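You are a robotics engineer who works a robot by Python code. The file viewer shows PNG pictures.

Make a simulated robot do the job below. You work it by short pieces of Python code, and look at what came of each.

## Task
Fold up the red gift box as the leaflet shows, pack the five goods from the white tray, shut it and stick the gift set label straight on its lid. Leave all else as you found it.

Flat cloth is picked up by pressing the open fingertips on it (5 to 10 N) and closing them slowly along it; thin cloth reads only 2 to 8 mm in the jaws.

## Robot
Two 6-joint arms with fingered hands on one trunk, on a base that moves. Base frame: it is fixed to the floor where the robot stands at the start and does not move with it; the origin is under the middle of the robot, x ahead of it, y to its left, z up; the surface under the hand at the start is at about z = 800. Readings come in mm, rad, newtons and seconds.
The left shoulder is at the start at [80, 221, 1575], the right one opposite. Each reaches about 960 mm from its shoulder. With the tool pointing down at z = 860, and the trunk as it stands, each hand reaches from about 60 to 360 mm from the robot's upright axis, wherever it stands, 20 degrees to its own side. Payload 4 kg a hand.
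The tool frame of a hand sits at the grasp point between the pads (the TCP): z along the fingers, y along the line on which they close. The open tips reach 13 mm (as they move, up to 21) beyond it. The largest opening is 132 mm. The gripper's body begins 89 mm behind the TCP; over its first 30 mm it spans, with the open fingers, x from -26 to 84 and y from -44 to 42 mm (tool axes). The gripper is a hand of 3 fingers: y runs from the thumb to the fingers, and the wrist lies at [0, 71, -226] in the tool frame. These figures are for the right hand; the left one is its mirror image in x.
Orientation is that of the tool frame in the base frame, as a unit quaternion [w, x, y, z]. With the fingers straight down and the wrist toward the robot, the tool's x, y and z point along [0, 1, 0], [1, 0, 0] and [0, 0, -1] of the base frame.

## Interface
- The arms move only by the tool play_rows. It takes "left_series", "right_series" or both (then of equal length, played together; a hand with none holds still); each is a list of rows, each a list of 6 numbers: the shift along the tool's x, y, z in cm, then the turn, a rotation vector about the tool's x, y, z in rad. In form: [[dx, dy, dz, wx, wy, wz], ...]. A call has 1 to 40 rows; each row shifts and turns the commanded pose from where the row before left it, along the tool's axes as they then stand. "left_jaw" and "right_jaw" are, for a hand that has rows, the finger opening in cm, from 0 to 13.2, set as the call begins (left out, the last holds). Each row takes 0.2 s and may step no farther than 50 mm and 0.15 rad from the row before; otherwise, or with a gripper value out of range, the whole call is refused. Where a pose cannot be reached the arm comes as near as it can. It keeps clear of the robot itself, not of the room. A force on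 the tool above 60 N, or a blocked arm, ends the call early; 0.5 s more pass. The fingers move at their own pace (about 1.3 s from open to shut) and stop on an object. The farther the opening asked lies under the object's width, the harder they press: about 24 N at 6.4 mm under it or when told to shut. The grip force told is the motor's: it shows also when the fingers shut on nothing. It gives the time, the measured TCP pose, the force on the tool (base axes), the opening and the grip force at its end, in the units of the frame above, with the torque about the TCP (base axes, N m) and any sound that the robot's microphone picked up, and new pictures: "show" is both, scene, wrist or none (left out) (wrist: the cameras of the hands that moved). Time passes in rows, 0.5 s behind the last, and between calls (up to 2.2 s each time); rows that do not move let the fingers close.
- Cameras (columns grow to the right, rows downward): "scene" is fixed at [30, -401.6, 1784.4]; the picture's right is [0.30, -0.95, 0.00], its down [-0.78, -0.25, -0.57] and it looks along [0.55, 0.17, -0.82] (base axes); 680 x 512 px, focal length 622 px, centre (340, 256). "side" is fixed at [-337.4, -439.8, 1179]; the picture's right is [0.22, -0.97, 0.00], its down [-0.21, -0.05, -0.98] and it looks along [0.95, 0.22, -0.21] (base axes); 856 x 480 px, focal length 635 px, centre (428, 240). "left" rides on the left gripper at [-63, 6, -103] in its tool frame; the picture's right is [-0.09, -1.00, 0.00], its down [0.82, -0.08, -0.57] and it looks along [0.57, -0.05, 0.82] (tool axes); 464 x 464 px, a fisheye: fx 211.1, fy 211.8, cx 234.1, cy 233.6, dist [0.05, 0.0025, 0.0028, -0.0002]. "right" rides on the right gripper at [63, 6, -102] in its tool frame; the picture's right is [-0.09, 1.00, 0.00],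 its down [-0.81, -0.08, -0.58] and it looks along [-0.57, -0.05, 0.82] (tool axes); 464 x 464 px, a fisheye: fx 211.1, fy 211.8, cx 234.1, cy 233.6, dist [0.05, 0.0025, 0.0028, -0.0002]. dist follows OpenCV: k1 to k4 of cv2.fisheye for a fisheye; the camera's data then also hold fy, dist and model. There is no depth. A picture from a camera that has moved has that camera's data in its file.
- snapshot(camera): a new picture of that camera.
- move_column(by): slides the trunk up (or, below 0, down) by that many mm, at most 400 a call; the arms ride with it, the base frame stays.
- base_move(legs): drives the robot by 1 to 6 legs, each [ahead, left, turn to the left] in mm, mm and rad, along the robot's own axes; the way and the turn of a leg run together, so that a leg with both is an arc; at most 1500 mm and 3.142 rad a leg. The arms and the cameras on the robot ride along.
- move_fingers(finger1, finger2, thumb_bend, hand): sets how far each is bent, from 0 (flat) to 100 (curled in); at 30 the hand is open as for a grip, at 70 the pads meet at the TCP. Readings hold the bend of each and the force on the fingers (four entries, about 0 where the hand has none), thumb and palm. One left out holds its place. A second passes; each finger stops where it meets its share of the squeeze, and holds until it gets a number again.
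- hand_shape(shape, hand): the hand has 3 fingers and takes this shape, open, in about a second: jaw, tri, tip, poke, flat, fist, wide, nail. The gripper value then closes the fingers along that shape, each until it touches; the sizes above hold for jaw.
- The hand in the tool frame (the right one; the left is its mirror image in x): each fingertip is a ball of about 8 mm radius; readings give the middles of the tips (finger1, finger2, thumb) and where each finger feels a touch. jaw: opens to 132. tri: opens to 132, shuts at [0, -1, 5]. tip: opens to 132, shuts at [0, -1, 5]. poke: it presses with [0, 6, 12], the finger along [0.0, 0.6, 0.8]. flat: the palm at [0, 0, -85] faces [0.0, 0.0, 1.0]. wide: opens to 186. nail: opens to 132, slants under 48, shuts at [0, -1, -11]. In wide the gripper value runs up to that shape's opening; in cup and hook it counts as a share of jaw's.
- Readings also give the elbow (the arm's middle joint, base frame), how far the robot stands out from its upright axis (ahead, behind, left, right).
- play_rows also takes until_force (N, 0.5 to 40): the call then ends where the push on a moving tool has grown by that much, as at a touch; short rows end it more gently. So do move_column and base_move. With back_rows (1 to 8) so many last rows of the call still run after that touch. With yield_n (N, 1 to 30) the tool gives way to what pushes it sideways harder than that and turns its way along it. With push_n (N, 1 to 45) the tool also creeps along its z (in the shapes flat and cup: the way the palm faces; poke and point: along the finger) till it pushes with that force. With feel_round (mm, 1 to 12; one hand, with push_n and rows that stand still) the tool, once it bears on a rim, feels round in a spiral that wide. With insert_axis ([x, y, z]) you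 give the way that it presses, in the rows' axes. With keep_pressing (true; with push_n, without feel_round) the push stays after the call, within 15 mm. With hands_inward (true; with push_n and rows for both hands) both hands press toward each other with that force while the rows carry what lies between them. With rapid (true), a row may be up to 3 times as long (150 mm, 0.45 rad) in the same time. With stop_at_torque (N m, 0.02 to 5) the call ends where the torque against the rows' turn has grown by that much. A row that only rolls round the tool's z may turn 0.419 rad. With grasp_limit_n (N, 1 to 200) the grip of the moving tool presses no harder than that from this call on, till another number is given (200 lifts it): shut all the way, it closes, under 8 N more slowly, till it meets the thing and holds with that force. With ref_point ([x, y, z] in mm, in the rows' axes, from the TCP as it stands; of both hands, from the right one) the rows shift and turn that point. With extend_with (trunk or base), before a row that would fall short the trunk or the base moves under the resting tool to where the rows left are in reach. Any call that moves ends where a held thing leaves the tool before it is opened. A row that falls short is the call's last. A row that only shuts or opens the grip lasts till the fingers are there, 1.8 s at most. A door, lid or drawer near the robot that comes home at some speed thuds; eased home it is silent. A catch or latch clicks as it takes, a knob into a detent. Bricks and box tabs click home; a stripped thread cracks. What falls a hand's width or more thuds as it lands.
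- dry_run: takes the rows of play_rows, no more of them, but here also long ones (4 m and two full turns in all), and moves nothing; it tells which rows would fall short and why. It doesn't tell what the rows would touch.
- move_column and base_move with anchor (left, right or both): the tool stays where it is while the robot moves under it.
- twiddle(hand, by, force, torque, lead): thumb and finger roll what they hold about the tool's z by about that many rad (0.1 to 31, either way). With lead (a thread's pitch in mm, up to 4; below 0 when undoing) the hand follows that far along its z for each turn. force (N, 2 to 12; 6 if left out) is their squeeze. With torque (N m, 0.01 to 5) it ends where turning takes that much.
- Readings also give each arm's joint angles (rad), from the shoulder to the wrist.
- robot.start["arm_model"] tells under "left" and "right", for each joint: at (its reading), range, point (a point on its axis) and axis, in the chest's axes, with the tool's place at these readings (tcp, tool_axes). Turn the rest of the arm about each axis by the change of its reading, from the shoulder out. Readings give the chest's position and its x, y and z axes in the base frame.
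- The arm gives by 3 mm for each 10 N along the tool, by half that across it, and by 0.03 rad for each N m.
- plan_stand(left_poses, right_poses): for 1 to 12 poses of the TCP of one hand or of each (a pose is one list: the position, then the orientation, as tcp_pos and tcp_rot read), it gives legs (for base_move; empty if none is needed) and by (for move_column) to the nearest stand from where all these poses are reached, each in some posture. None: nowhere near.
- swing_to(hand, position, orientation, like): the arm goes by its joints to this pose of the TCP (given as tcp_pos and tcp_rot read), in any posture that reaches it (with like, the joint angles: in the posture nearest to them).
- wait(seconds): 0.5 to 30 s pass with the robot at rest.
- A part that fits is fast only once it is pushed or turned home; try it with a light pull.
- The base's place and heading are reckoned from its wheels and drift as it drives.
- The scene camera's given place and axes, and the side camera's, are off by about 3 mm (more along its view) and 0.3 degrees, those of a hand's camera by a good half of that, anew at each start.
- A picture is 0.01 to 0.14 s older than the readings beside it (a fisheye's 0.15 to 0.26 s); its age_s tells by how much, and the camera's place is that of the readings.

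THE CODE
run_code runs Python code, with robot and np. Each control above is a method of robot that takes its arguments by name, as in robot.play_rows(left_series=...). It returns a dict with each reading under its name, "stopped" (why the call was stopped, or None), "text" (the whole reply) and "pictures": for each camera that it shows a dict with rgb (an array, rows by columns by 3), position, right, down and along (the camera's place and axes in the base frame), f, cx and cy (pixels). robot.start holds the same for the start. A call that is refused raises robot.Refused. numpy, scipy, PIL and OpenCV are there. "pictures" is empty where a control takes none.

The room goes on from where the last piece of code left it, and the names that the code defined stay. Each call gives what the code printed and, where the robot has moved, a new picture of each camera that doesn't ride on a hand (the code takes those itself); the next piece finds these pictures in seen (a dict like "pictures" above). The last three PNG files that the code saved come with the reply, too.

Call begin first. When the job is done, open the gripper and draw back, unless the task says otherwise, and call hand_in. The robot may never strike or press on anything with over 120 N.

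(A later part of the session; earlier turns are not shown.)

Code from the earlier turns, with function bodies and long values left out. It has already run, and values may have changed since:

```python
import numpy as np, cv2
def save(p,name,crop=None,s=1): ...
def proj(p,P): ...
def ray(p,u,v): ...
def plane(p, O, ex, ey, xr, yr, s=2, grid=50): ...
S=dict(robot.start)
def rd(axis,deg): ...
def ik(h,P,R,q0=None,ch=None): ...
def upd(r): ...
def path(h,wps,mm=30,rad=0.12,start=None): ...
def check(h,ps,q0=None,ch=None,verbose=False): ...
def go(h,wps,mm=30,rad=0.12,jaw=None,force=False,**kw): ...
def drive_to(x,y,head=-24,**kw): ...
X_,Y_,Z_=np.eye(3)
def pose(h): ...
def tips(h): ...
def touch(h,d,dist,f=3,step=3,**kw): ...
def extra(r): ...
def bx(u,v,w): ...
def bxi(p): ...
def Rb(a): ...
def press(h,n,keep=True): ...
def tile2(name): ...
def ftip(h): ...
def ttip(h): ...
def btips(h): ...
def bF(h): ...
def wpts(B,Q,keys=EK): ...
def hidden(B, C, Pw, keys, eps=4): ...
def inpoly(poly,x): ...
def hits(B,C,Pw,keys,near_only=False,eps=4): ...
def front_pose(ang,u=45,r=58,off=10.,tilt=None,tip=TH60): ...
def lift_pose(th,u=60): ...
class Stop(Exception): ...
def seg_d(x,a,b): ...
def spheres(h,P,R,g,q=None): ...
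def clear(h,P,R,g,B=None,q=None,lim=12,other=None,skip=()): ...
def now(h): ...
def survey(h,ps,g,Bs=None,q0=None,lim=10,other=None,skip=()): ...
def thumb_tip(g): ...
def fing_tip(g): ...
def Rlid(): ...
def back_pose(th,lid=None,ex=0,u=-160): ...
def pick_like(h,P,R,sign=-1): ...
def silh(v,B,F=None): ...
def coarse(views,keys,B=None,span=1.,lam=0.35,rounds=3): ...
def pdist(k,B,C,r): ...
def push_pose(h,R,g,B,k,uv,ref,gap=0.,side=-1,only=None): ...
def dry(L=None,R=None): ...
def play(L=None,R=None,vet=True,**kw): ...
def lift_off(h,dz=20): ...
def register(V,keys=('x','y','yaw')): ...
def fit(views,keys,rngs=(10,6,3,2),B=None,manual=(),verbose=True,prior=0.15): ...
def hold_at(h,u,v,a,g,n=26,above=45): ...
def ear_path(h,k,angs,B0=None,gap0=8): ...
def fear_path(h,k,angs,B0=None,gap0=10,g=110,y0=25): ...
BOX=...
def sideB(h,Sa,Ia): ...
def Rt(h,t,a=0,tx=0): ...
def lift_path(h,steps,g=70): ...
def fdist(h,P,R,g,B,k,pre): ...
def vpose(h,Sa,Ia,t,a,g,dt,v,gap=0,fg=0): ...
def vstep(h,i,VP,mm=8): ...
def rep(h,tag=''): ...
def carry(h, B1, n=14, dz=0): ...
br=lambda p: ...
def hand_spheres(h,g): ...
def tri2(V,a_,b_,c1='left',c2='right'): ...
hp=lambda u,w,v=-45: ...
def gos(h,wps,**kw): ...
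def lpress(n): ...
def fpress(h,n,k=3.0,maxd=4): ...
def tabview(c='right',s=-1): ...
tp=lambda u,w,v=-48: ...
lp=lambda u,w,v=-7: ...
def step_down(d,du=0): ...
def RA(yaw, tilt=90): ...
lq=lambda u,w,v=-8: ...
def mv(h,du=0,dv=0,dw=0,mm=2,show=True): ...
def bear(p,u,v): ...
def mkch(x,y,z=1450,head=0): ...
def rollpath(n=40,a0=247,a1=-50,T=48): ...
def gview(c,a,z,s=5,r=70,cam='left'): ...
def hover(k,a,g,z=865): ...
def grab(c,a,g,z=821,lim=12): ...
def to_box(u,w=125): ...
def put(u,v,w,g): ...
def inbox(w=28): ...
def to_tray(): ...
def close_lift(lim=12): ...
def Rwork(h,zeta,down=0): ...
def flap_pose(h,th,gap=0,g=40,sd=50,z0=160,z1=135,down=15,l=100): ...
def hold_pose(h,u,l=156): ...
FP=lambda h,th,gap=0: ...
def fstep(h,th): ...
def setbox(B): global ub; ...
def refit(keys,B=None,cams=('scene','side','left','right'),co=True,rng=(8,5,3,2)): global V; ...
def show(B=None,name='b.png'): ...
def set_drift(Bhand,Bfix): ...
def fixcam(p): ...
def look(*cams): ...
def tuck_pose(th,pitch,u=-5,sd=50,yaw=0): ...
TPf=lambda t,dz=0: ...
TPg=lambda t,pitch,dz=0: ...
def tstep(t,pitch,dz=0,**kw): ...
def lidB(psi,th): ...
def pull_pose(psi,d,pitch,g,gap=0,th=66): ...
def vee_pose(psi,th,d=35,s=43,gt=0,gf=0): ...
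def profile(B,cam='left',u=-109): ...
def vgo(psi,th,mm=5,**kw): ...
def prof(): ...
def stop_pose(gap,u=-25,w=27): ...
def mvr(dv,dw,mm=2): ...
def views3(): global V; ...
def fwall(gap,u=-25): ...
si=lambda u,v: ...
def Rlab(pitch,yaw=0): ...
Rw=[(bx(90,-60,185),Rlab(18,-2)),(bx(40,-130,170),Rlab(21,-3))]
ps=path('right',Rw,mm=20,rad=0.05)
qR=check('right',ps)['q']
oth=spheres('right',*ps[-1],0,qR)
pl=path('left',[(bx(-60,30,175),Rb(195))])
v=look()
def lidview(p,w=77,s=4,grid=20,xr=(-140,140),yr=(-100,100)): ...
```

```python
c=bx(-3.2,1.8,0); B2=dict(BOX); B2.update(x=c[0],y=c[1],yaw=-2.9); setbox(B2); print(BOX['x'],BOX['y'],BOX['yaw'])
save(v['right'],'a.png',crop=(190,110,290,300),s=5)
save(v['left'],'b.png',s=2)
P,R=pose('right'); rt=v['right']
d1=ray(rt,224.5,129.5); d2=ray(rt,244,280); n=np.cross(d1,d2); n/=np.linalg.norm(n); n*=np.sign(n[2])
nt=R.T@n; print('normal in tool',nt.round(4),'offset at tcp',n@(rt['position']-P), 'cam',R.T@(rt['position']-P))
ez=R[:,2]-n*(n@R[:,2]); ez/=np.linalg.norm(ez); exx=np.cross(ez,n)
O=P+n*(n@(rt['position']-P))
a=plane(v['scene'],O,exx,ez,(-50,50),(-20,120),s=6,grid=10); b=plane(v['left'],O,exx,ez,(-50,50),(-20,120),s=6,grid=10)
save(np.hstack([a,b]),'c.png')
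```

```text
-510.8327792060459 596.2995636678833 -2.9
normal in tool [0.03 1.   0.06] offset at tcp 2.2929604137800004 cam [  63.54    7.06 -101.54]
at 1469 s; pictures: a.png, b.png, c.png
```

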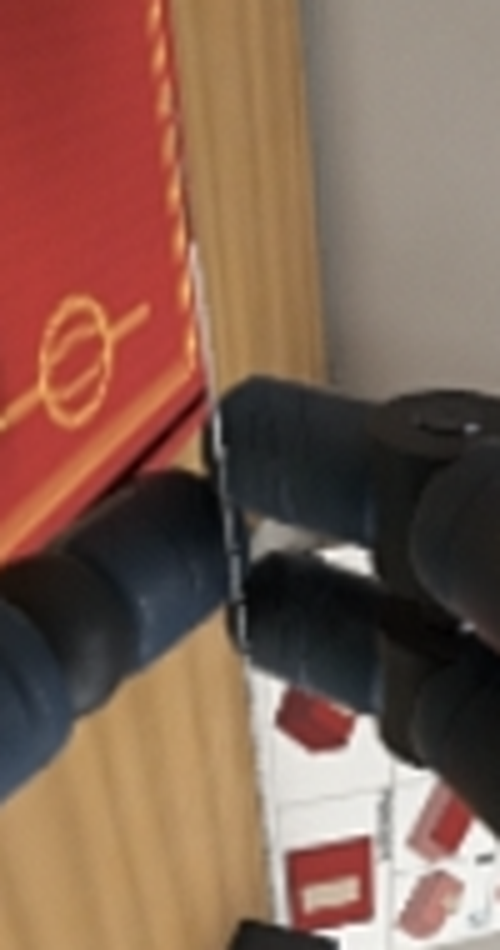

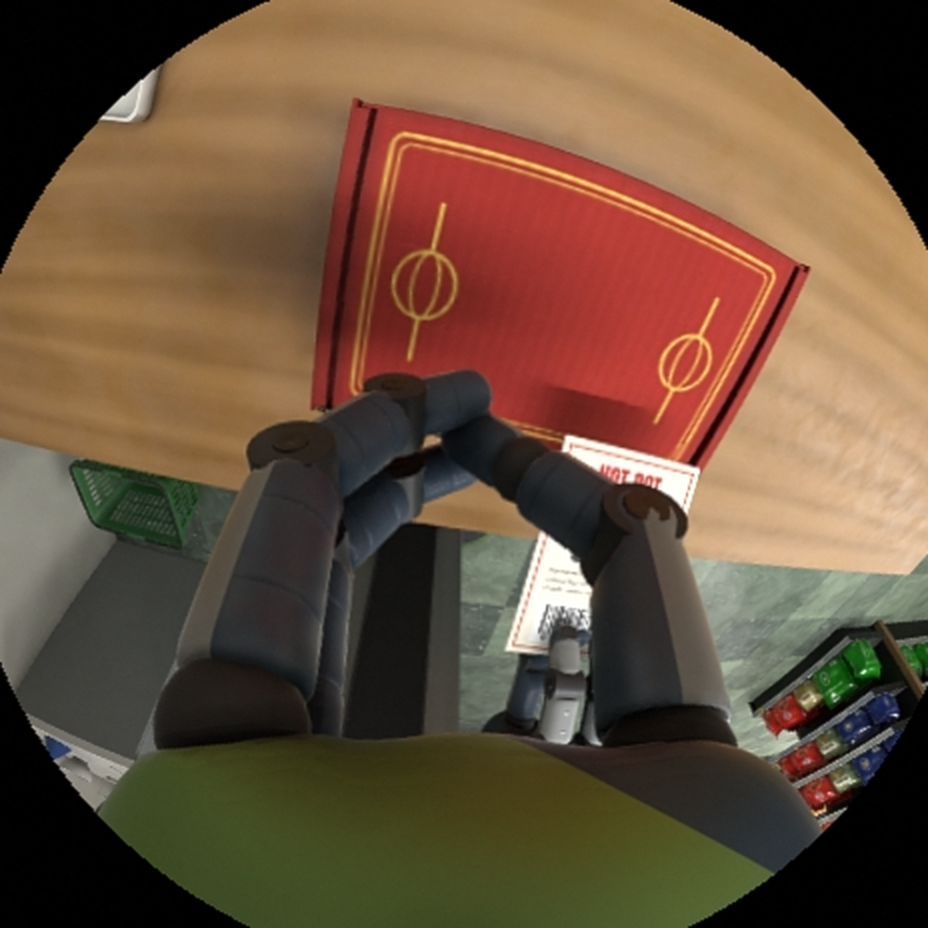

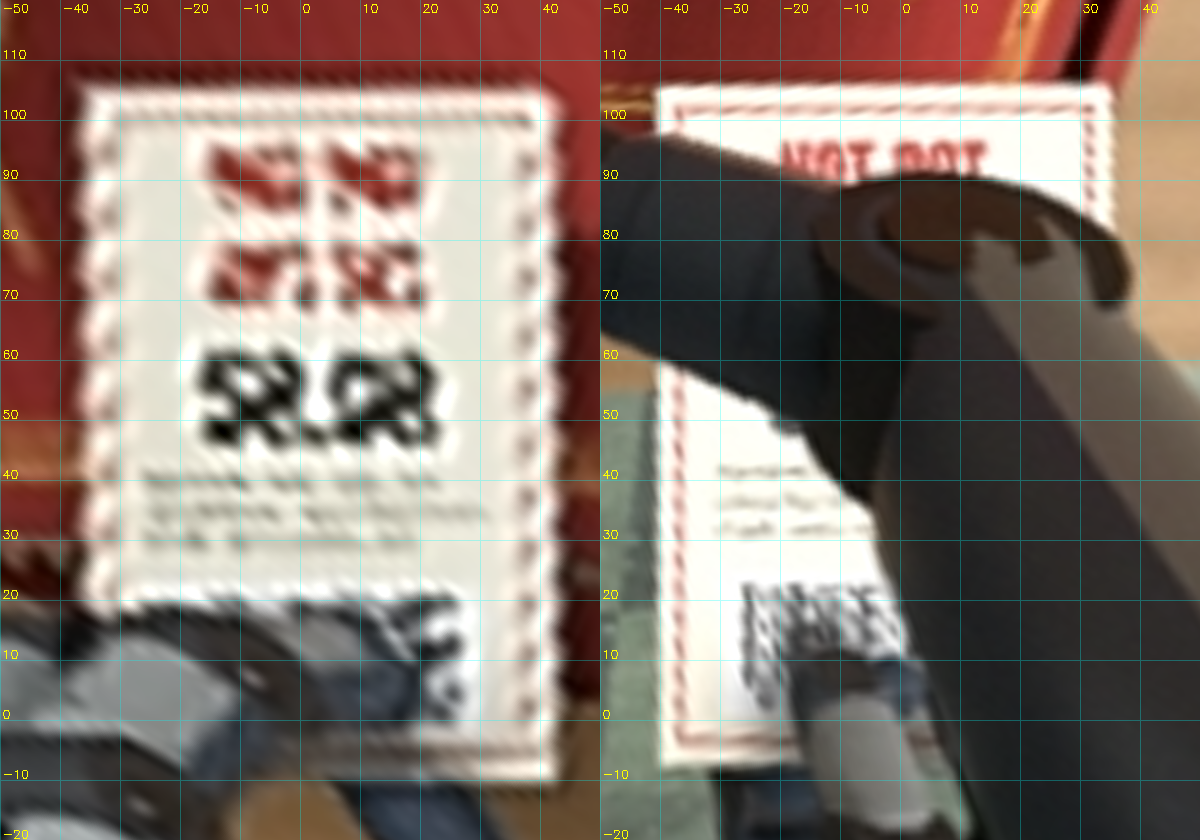

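```python
nt=np.array([0.03,1,0.06]); nt/=np.linalg.norm(nt)
ezt=np.array([0,0,1.])-nt*nt[2]; ezt/=np.linalg.norm(ezt); ext=np.cross(ezt,nt)
Lt=np.stack([ext,ezt,nt],1)   # label axes (right, far, up) in tool
Ft=np.array([0,1.,0])+105.5*ezt
def labpose(u,v_,w,th,dyaw=0):
    Rw_=rd(Z_,BOX['yaw']+dyaw)@rd(X_,-th); R=Rw_@Lt.T
    return bx(u,v_,w)-R@Ft,R
print(np.linalg.det(Lt),bxi(labpose(18.4,56,77,25)[0]))
pl=path('left',[(bx(-30,58,150),Rb(180)),(bx(18.4,58,100),Rb(180))],mm=20); print(check('left',pl))
survey('left',pl[::2]+pl[-1:],0,lim=30,other=now('right'))
ps=[labpose(18.4,56,77+d,25) for d in (30,10,0)]
survey('right',ps,0,lim=15)
```

```text
1.0000000000000004 [ 18.37 -39.98 120.66]
{'err': np.float64(0.0), 'margin': np.float64(0.43), 'jump': np.float64(0.12), 'q': array([-0.39,  0.68,  0.  ,  0.79,  0.68, -1.28,  1.78])}
0 [-48.  -1. 178.] e0 m0.43 [-0.3  0.4  1.5  0.6 -1.6  2.1] {}
1 [-39.  28. 164.] e0 m0.47 [-0.3  0.5  1.3  0.7 -1.5  2. ] {}
2 [-30.  58. 150.] e0 m0.52 [-0.3  0.6  1.1  0.7 -1.5  1.8] {}
3 [ -6.  58. 125.] e0 m0.61 [-0.4  0.6  1.   0.7 -1.4  1.8] {}
4 [ 18.  58. 100.] e0 m0.56 [-0.4  0.7  0.8  0.7 -1.3  1.8] {'fb2-B': 18.2, 'fb3-B': 12.8, 't2-B': 21.0, 'fa2-lid': 15.6, 'fa3-lid': 9.6, 'fb2-lid': 15.2, 'fb3-lid': 9.2, 't2-lid': 10.4}
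5 [ 18.  58. 100.] e0 m0.56 [-0.4  0.7  0.8  0.7 -1.3  1.8] {'fb2-B': 18.2, 'fb3-B': 12.8, 't2-B': 21.0, 'fa2-lid': 15.6, 'fa3-lid': 9.6, 'fb2-lid': 15.2, 'fb3-lid': 9.2, 't2-lid': 10.4}
0 [ 18. -40. 151.] e0 m0.66 [-0.5 -0.2  1.9 -0.2 -1.3  0.6] {}
1 [ 18. -40. 131.] e0 m0.72 [-0.5 -0.2  1.8 -0.3 -1.2  0.6] {}
2 [ 18. -40. 121.] e0 m0.75 [-0.5 -0.2  1.8 -0.3 -1.2  0.6] {'t1-F': 7.6, 't2-F': 8.6, 't1-lid': 10.0, 't2-lid': 11.0, 't1-tuck': 10.7, 't2-tuck': 11.7}
at 1469 s; pictures: none, as the robot has not moved
```

```python
go('left',[(bx(-30,58,150),Rb(180)),(bx(18.4,58,100),Rb(180))],mm=20)
r=touch('left',[0,0,-1],18,f=1.5,step=1.5); print(r['stopped'])
upd(robot.wait(seconds=0.5)); print(bxi(pose('left')[0]),bxi(tips('left')) if False else [bxi(t).round(1) for t in tips('left')]); rep('left')
lift_off('left',25)
go('left',[(bx(-25,50,150),Rb(180))],mm=20)
```

```text
>> stopped in row 8 (left hand): the force on the tool changed by as much as was asked; the commanded pose now lies on the row's line, as far along as the tool got []
stopped in row 8 (left hand): the force on the tool changed by as much as was asked; the commanded pose now lies on the row's line, as far along as the tool got
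[17.81 58.91 90.7 ] [array([15.5, 71. , 87.9]), array([15.7, 46.8, 87.6]), array([17.5, 58.6, 89.3])]
 gap 0.1 F [-0.4  -0.32 -0.6 ] Fo [ 0.09  0.05 -0.8 ] [0.0, 0.0, 0.1, 0.0, 0.0, 0.1] [[16.0, 71.0, 88.0], [16.0, 47.0, 88.0], [18.0, 59.0, 89.0]] []
at 1476 s; pictures: scene, side
```

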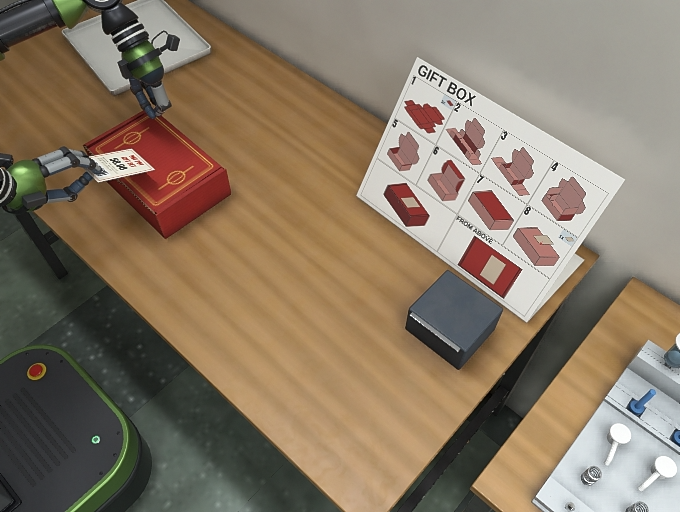

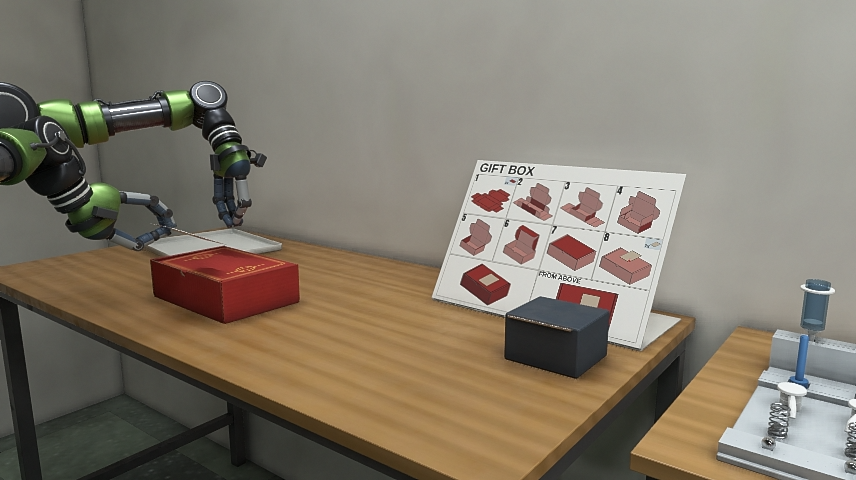

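```python
go('left',[(bx(18.4,58,110),Rb(180)),(bx(18.4,58,94),Rb(180))],mm=20); upd(robot.wait(seconds=0.5))
r=touch('left',[0,0,-1],12,f=3,step=1); print(r['stopped'])
upd(robot.wait(seconds=0.5)); print(bxi(pose('left')[0]),[bxi(t).round(1) for t in tips('left')]); rep('left')
lift_off('left',25)
go('left',[(bx(-35,55,150),Rb(180))],mm=20)
```

```text
>> stopped in row 8 (left hand): the force on the tool changed by as much as was asked; the commanded pose now lies on the row's line, as far along as the tool got []
stopped in row 8 (left hand): the force on the tool changed by as much as was asked; the commanded pose now lies on the row's line, as far along as the tool got
[18.08 57.26 89.8 ] [array([15.7, 69.3, 87. ]), array([16.1, 45.1, 86.7]), array([17.8, 57. , 88.4])]
 gap 0.1 F [0.35 0.63 0.5 ] Fo [-0.32  0.62 -0.3 ] [0.0, 0.0, 0.1, 0.0, 0.0, 0.0] [[16.0, 69.0, 87.0], [16.0, 45.0, 87.0], [18.0, 57.0, 88.0]] []
at 1483 s; pictures: scene, side
```

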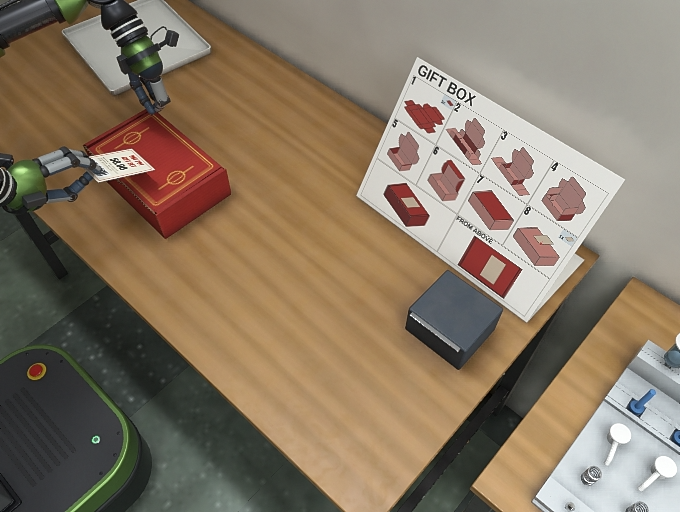

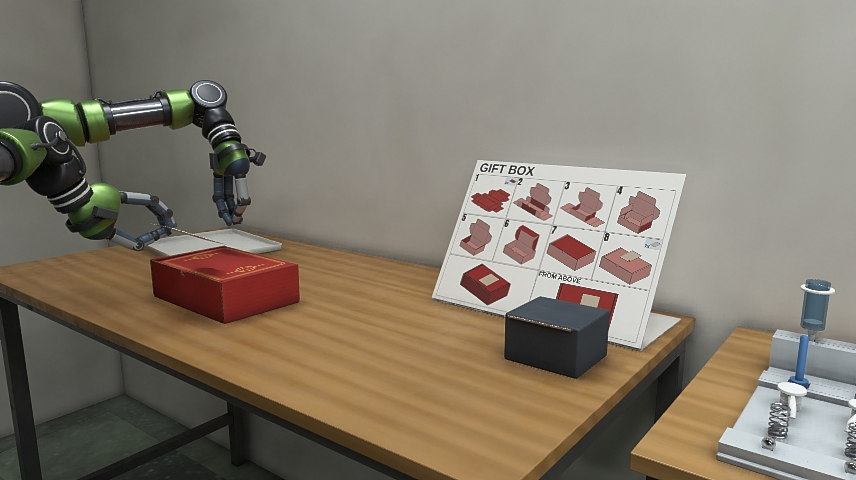

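```python
gos('right',[labpose(18.4,10,110,25),labpose(18.4,56,89,25)],mm=12,rad=0.04)
upd(robot.wait(seconds=1)); rep('right')
v=look()
def labcorners():
    P,R=pose('right'); return np.array([P+R@(Ft+a*ext-b*ezt) for a,b in((-38,0),(38,0),(38,114),(-38,114))])
print(np.array([bxi(c) for c in labcorners()]).round(1))
def mark(p,pts,col=(0,255,0),s=1,crop=None):
    a=p['rgb']; 
    if crop: a=a[crop[1]:crop[3],crop[0]:crop[2]]
    im=cv2.resize(np.ascontiguousarray(a),None,fx=s,fy=s,interpolation=cv2.INTER_CUBIC)
    for P in pts:
        u=(proj(p,np.asarray(P,float))-(crop[:2] if crop else (0,0))+0.5)*s-0.5
        if np.all(np.isfinite(u)): cv2.circle(im,(int(round(u[0])),int(round(u[1]))),3,col,1)
    return im
pts=list(labcorners())+[bx(u,vv,77) for u,vv in((-75,0),(75,0),(-19.6,56),(56.4,56))]
save(mark(v['left'],pts,s=2.4),'a.png'); save(mark(v['scene'],pts,s=5,crop=(70,80,250,240)),'b.png'); save(mark(v['right'],pts,s=2),'c.png')
```

```text
gap 0.0 F [ 0.5  -0.53 -0.1 ] Fo [ 0.4   0.09 -0.1 ] [6.1, 6.3, 0.0, 0.0, 12.4, 0.0] [[6.0, -34.0, 138.0], [30.0, -36.0, 137.0], [18.0, -41.0, 126.0]] []
[[-20.4  54.8  89.1]
 [ 55.6  55.   89.1]
 [ 55.9 -48.1 137.8]
 [-20.1 -48.3 137.7]]
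at 1488 s; pictures: scene, side, a.png, b.png, c.png
```

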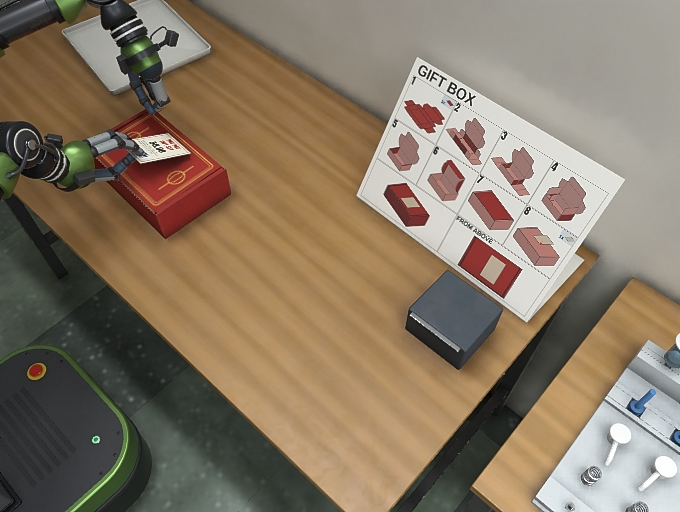

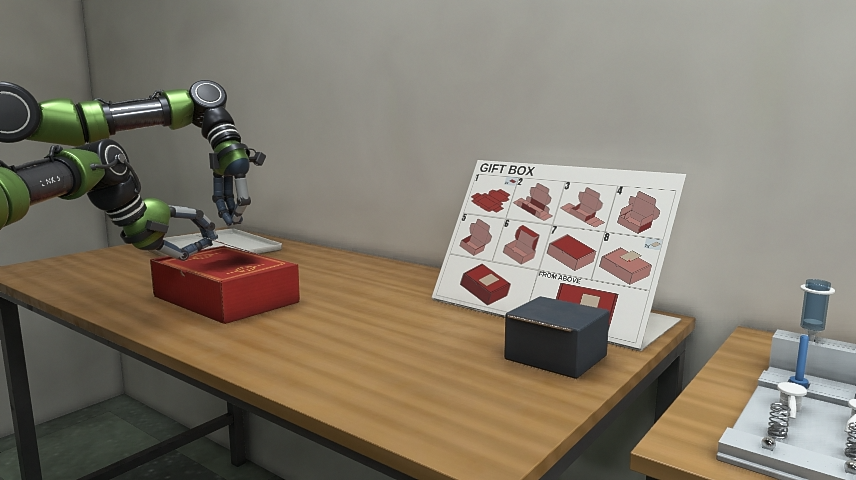

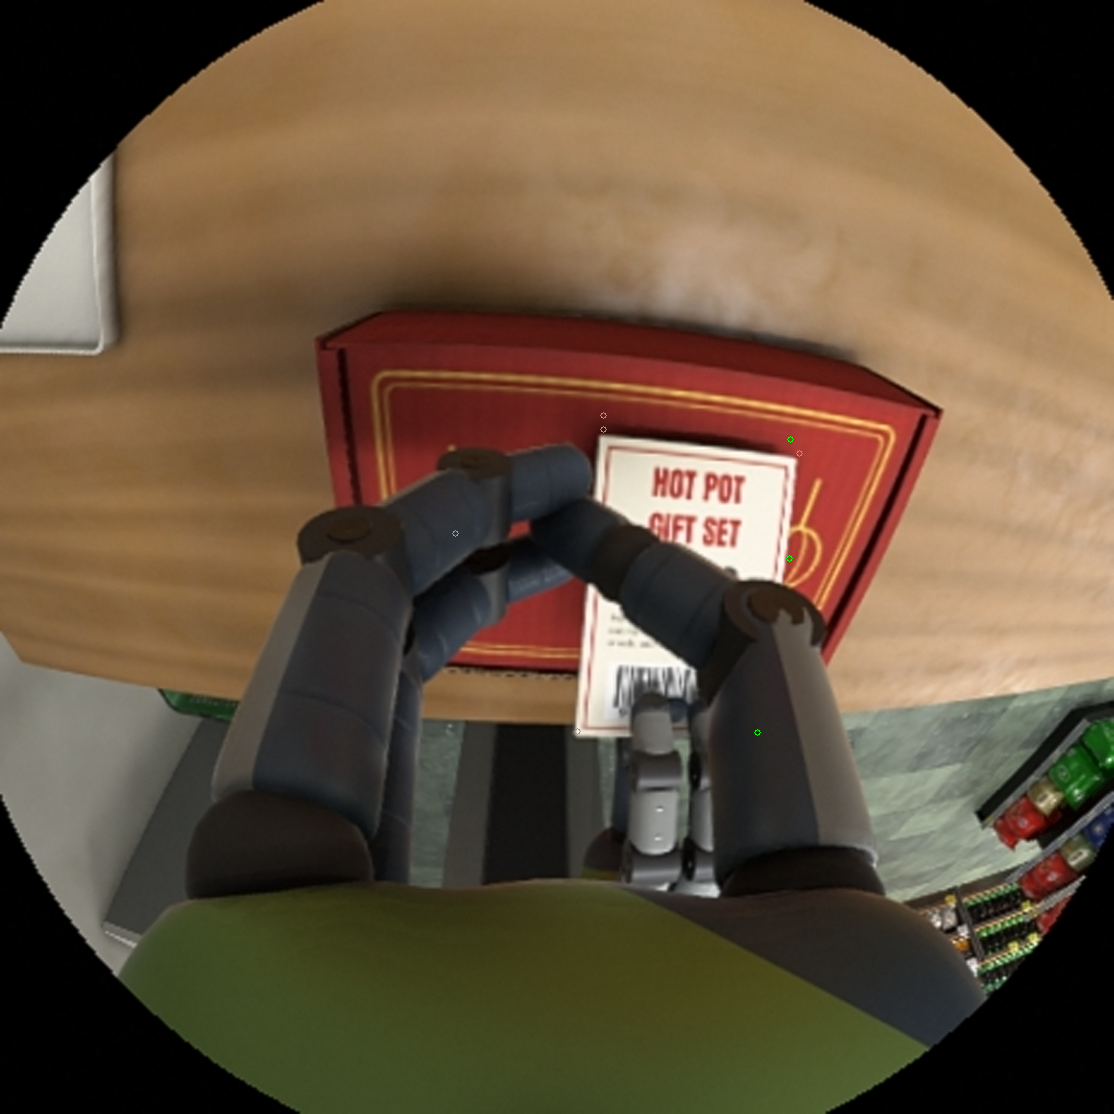

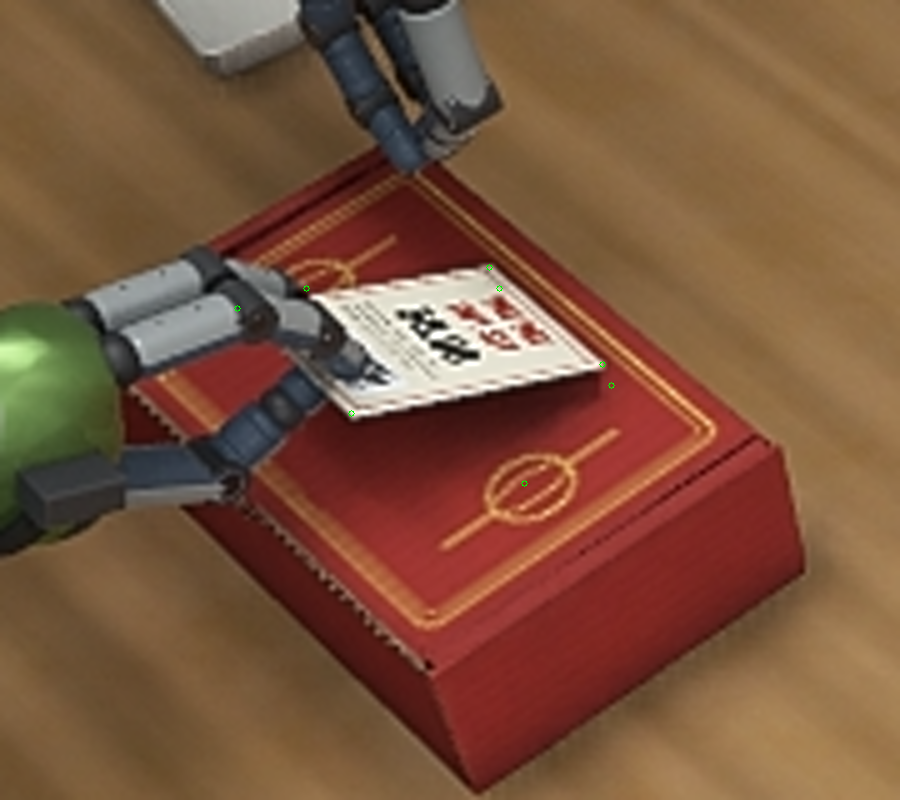

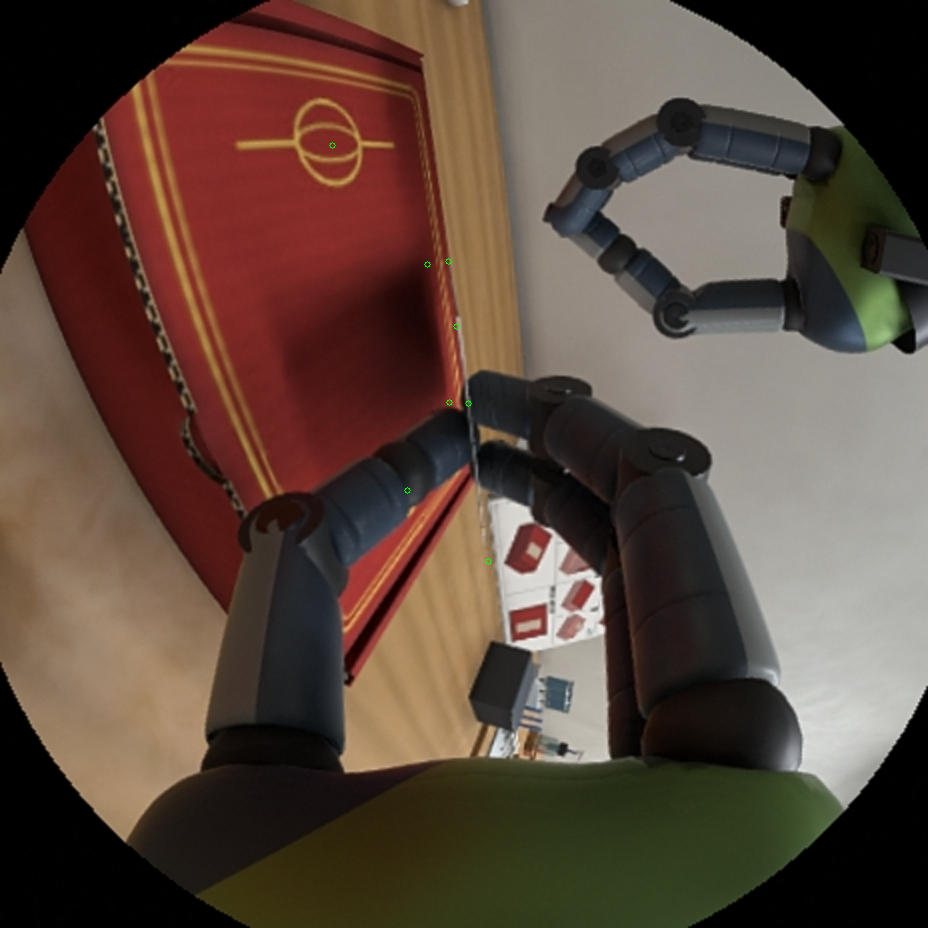

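```python
gos('right',[labpose(18.9,56.5,80.5,25)],mm=3)
upd(robot.wait(seconds=1)); rep('right')
v=look(); print(np.array([bxi(c) for c in labcorners()]).round(1))
save(lidview(v['left'],s=5,grid=10,xr=(-115,115),yr=(-10,90)),'a.png'); save(lidview(v['scene'],s=5,grid=10,xr=(-115,115),yr=(-60,90)),'b.png')
save(v['right'],'c.png',crop=(130,90,290,300),s=4.5)
```

```text
gap 0.0 F [ 0.09 -0.18  0.3 ] Fo [ 0.36 -0.27 -0.3 ] [6.2, 6.4, 0.0, 0.1, 12.5, 0.0] [[6.0, -34.0, 130.0], [29.0, -35.0, 129.0], [18.0, -40.0, 119.0]] []
[[-20.9  55.3  81.3]
 [ 55.1  55.5  81.3]
 [ 55.4 -47.5 130. ]
 [-20.6 -47.7 129.9]]
at 1490 s; pictures: scene, side, a.png, b.png, c.png
```

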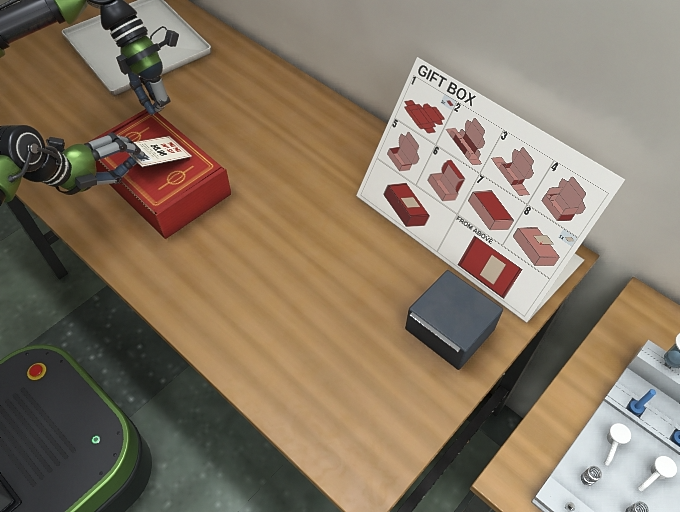

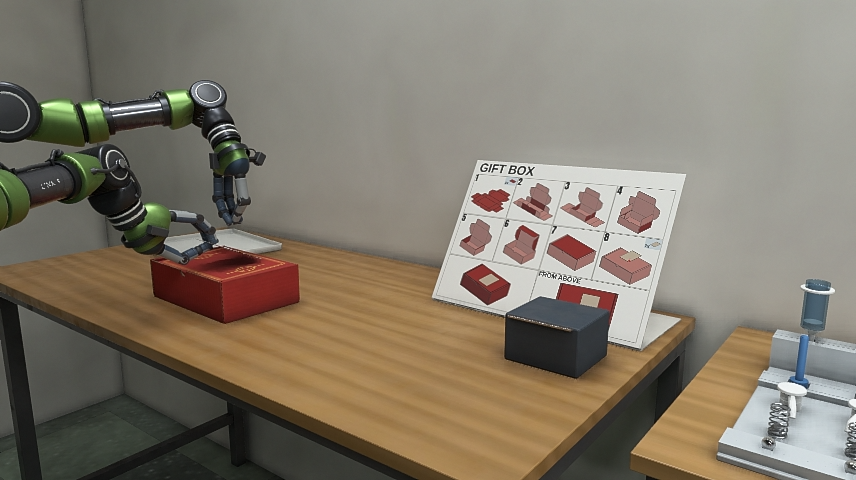

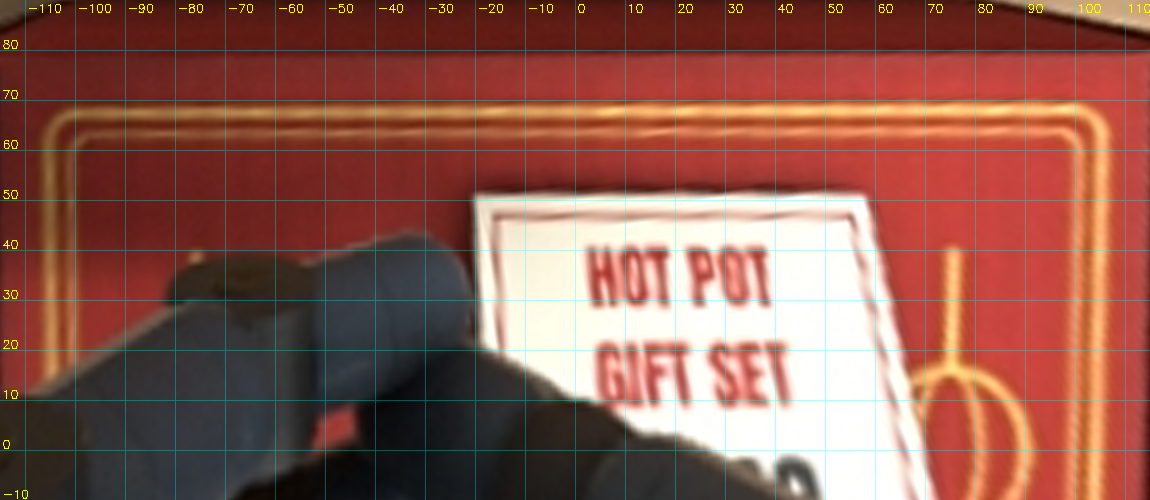

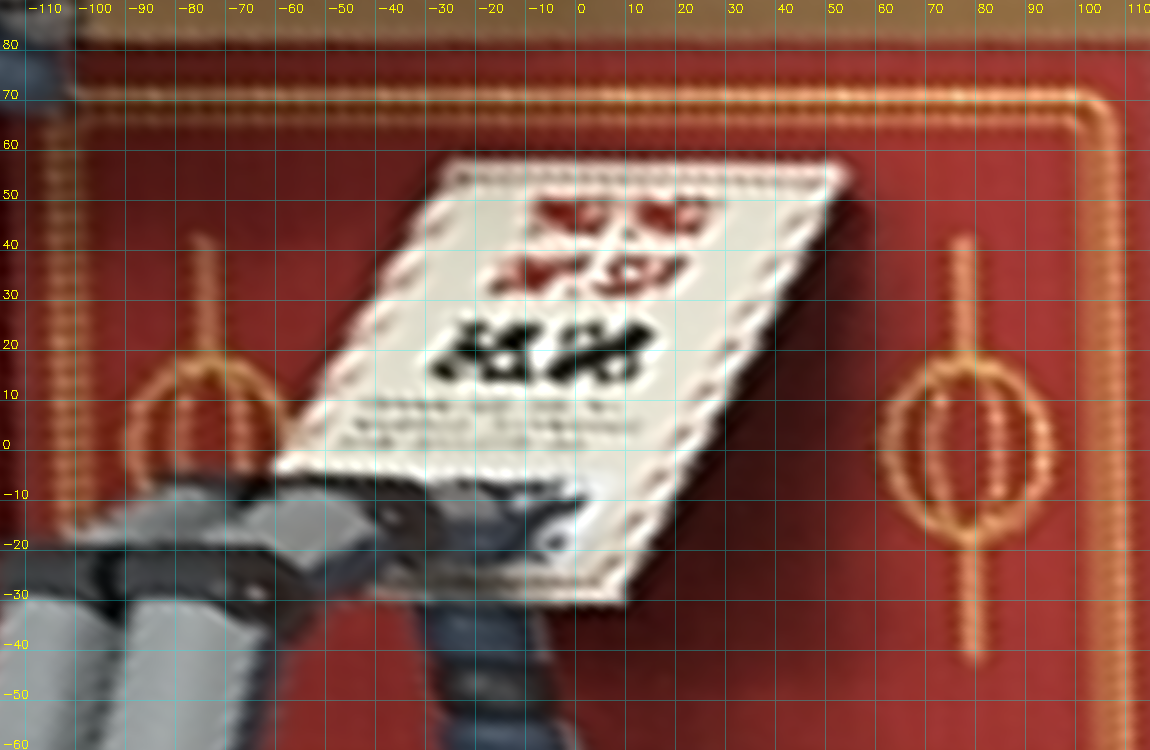

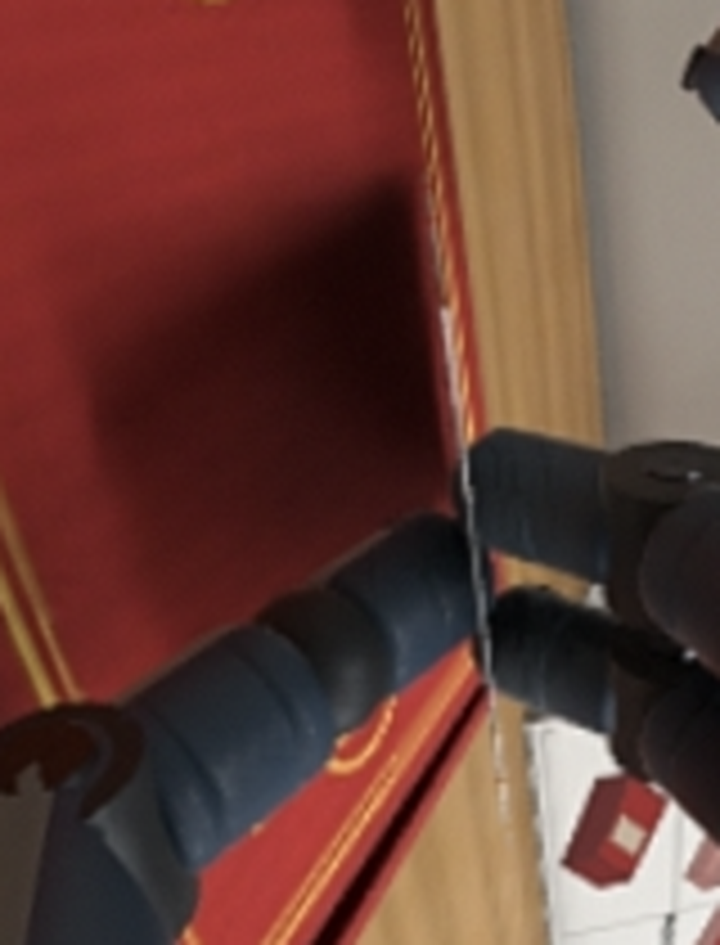

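```python
PR,RR=labpose(20.3,57.3,77.3,25)
TT=np.array([0,-8.5,3.5])
print('thumb tip',bxi(PR+RR@TT))
def thpose(u,vv,w,phi): 
    R=rd(Z_,BOX['yaw'])@rd(X_,-(phi-21.6))@rd(Z_,-BOX['yaw'])@RR
    return bx(u,vv,w)-R@TT,R
def thumb_on(th,d=101,r=8.5):
    a=np.radians(th); return 57.3-d*np.cos(a)-r*np.sin(a),77+d*np.sin(a)-r*np.cos(a)
seq=[thpose(20.3,*thumb_on(th),phi) for th,phi in((25,21.6),(22,28),(19,34),(16,39),(13,43))]
seq+=[thpose(20.3,thumb_on(13)[0]-d,thumb_on(13)[1],43) for d in(15,30,60)]
Lp=(bx(20.5,56,96),Rb(180)); qL=ik('left',*Lp,S['left_joint angles'])[0]; print(qL.round(2))
survey('right',seq,6,lim=20,other=spheres('left',*Lp,0,qL))
print([bxi(P+R@TT).round(1) for P,R in seq])
```

```text
thumb tip [ 20.02 -38.55 111.77]
[-0.4   0.68  0.    0.78  0.68 -1.27  1.78]
0 [ 21. -38. 121.] e0 m0.75 [-0.5 -0.2  1.8 -0.3 -1.2  0.6] {'t1-F': 6.6, 't2-F': 7.6, 't1-lid': 9.0, 't2-lid': 10.0, 't1-tuck': 9.8, 't2-tuck': 10.8}
1 [ 21. -39. 116.] e0 m0.67 [-0.5 -0.1  1.8 -0.2 -1.3  0.6] {'t1-F': 8.4, 't2-F': 9.4, 't1-lid': 11.3, 't2-lid': 10.9, 't1-tuck': 11.8, 't2-tuck': 12.2}
2 [ 21. -39. 111.] e0 m0.55 [-0.4 -0.1  1.8 -0.1 -1.5  0.5] {'t1-F': 9.8, 't2-F': 9.4, 't1-lid': 13.1, 't2-lid': 11.1, 't1-tuck': 13.4, 't2-tuck': 12.1}
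3 [ 21. -40. 105.] e0 m0.46 [-0.4 -0.1  1.8 -0.1 -1.6  0.5] {'t1-F': 10.2, 't2-F': 8.3, 't1-lid': 13.6, 't2-lid': 9.1, 't1-tuck': 13.9, 't2-tuck': 10.6}
4 [ 21. -40. 100.] e0 m0.39 [-0.4 -0.   1.8 -0.  -1.6  0.5] {'t1-F': 9.5, 't2-F': 5.7, 't1-lid': 13.2, 't2-lid': 4.7, 't1-tuck': 13.3, 't2-tuck': 7.9}
5 [ 21. -55. 100.] e0 m0.39 [-0.4 -0.1  1.8 -0.  -1.6  0.5] {'t2-F': 5.5, 't2-lid': 5.0, 't2-tuck': 7.4}
6 [ 21. -70. 100.] e0 m0.38 [-0.4 -0.1  1.8 -0.  -1.6  0.5] {'t2-F': 4.8, 't2-lid': 5.3, 't2-tuck': 7.1}
7 [  21. -100.  100.] e0 m0.38 [-0.5 -0.2  1.9 -0.  -1.6  0.6] {'t2-F': 16.7}
[array([ 20.3, -37.8, 112. ]), array([ 20.3, -39.5, 107. ]), array([ 20.3, -41. , 101.8]), array([ 20.3, -42.1,  96.7]), array([ 20.3, -43. ,  91.4]), array([ 20.3, -58. ,  91.4]), array([ 20.3, -73. ,  91.4]), array([  20.3, -103. ,   91.4])]
at 1490 s; pictures: none, as the robot has not moved
```

```python
gos('right',[(PR,RR)],mm=1.5)
upd(robot.wait(seconds=0.5)); print(np.array([bxi(c) for c in labcorners()]).round(1)); rep('right')
go('left',[(bx(20.5,57,135),Rb(180)),(bx(20.5,56,101),Rb(180))],mm=12)
upd(robot.wait(seconds=0.5)); rep('left')
v=look()
save(lidview(v['left'],s=5,grid=10,xr=(-115,115),yr=(-10,90)),'a.png'); save(v['scene'],'b.png',s=5,crop=(70,80,250,240))
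save(v['right'],'c.png',crop=(130,90,330,300),s=4.5)
```

```text
[[-18.7  56.5  77.5]
 [ 57.3  56.7  77.7]
 [ 57.5 -46.5 126.1]
 [-18.5 -46.7 126. ]]
 gap 0.0 F [-0.13 -0.4   0.1 ] Fo [0.13 0.63 0.7 ] [6.1, 6.3, 0.0, 0.0, 12.5, 0.0] [[8.0, -33.0, 126.0], [31.0, -34.0, 125.0], [20.0, -39.0, 115.0]] []
 gap 0.1 F [ 0.76 -0.17 -0.8 ] Fo [ 0.58 -0.26  0.1 ] [0.0, 0.1, 0.0, 0.0, 0.0, 0.0] [[18.0, 68.0, 99.0], [18.0, 44.0, 99.0], [20.0, 56.0, 101.0]] []
at 1494 s; pictures: scene, side, a.png, b.png, c.png
```

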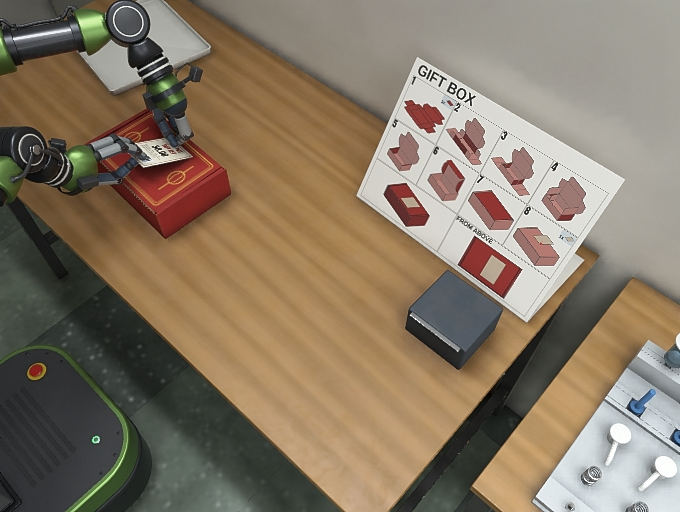

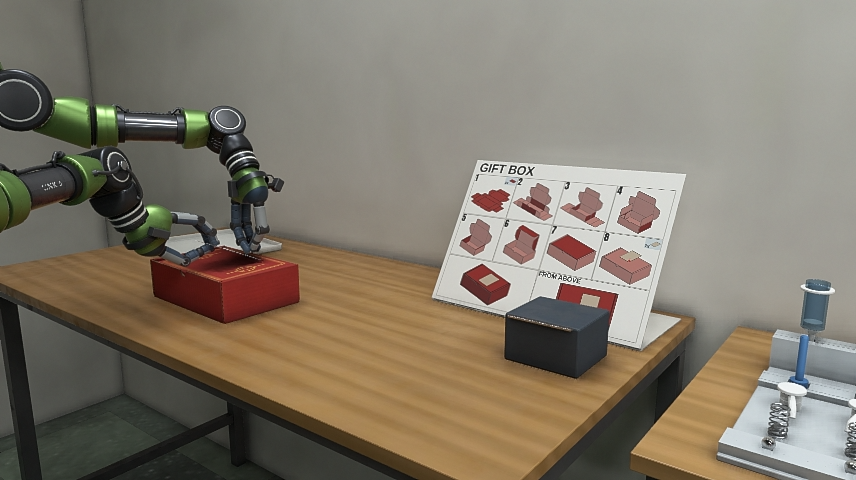

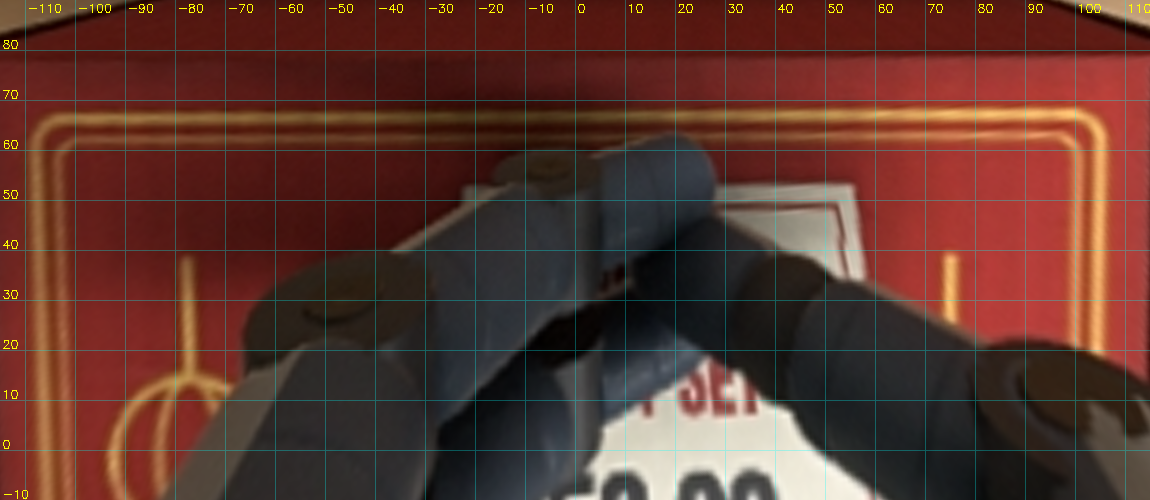

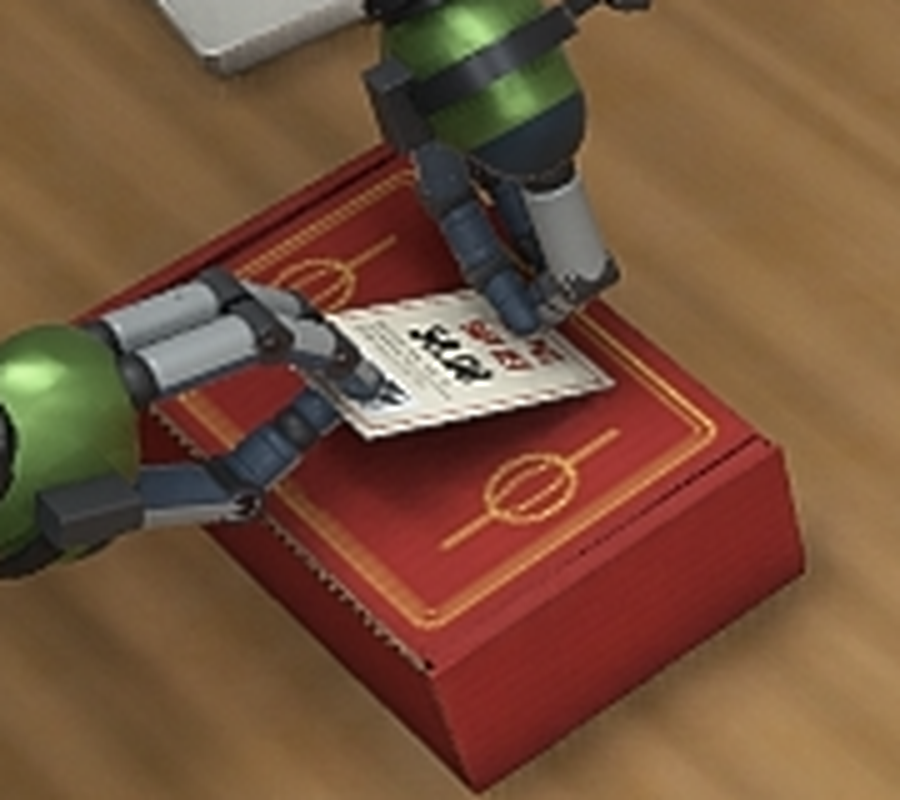

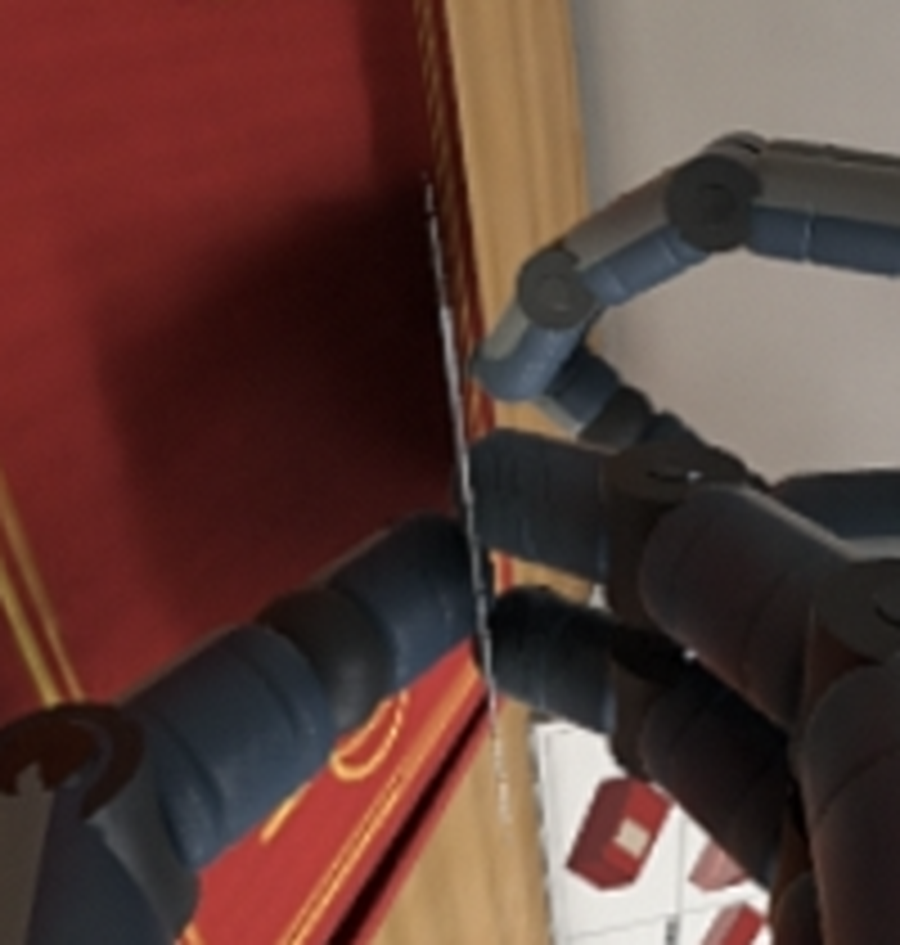

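```python
go('left',[(bx(20.5,56,97.5),Rb(180))],mm=1.5)
r=press('left',3,True); print(extra(r))
upd(robot.wait(seconds=1)); rep('left'); rep('right'); print(bxi(pose('left')[0]))
v=look()
save(lidview(v['left'],s=5,grid=10,xr=(-115,115),yr=(-10,90)),'a.png'); save(v['scene'],'b.png',s=5,crop=(70,80,250,240))
save(v['right'],'c.png',crop=(130,90,330,300),s=4.5)
```

```text
[]
 gap 0.1 F [-0.85  0.58  3.7 ] Fo [ 0.41 -1.03 -1.8 ] [0.0, 0.0, 0.0, 0.0, 0.0, 0.1] [[17.0, 68.0, 94.0], [18.0, 44.0, 94.0], [19.0, 56.0, 96.0]] []
 gap 0.0 F [ 0.41 -1.03 -1.8 ] Fo [-0.85  0.58  3.7 ] [5.8, 6.4, 0.0, 0.1, 12.7, 0.1] [[8.0, -33.0, 126.0], [31.0, -34.0, 126.0], [20.0, -39.0, 115.0]] []
[19.7  56.06 97.  ]
at 1497 s; pictures: scene, side, a.png, b.png, c.png
```

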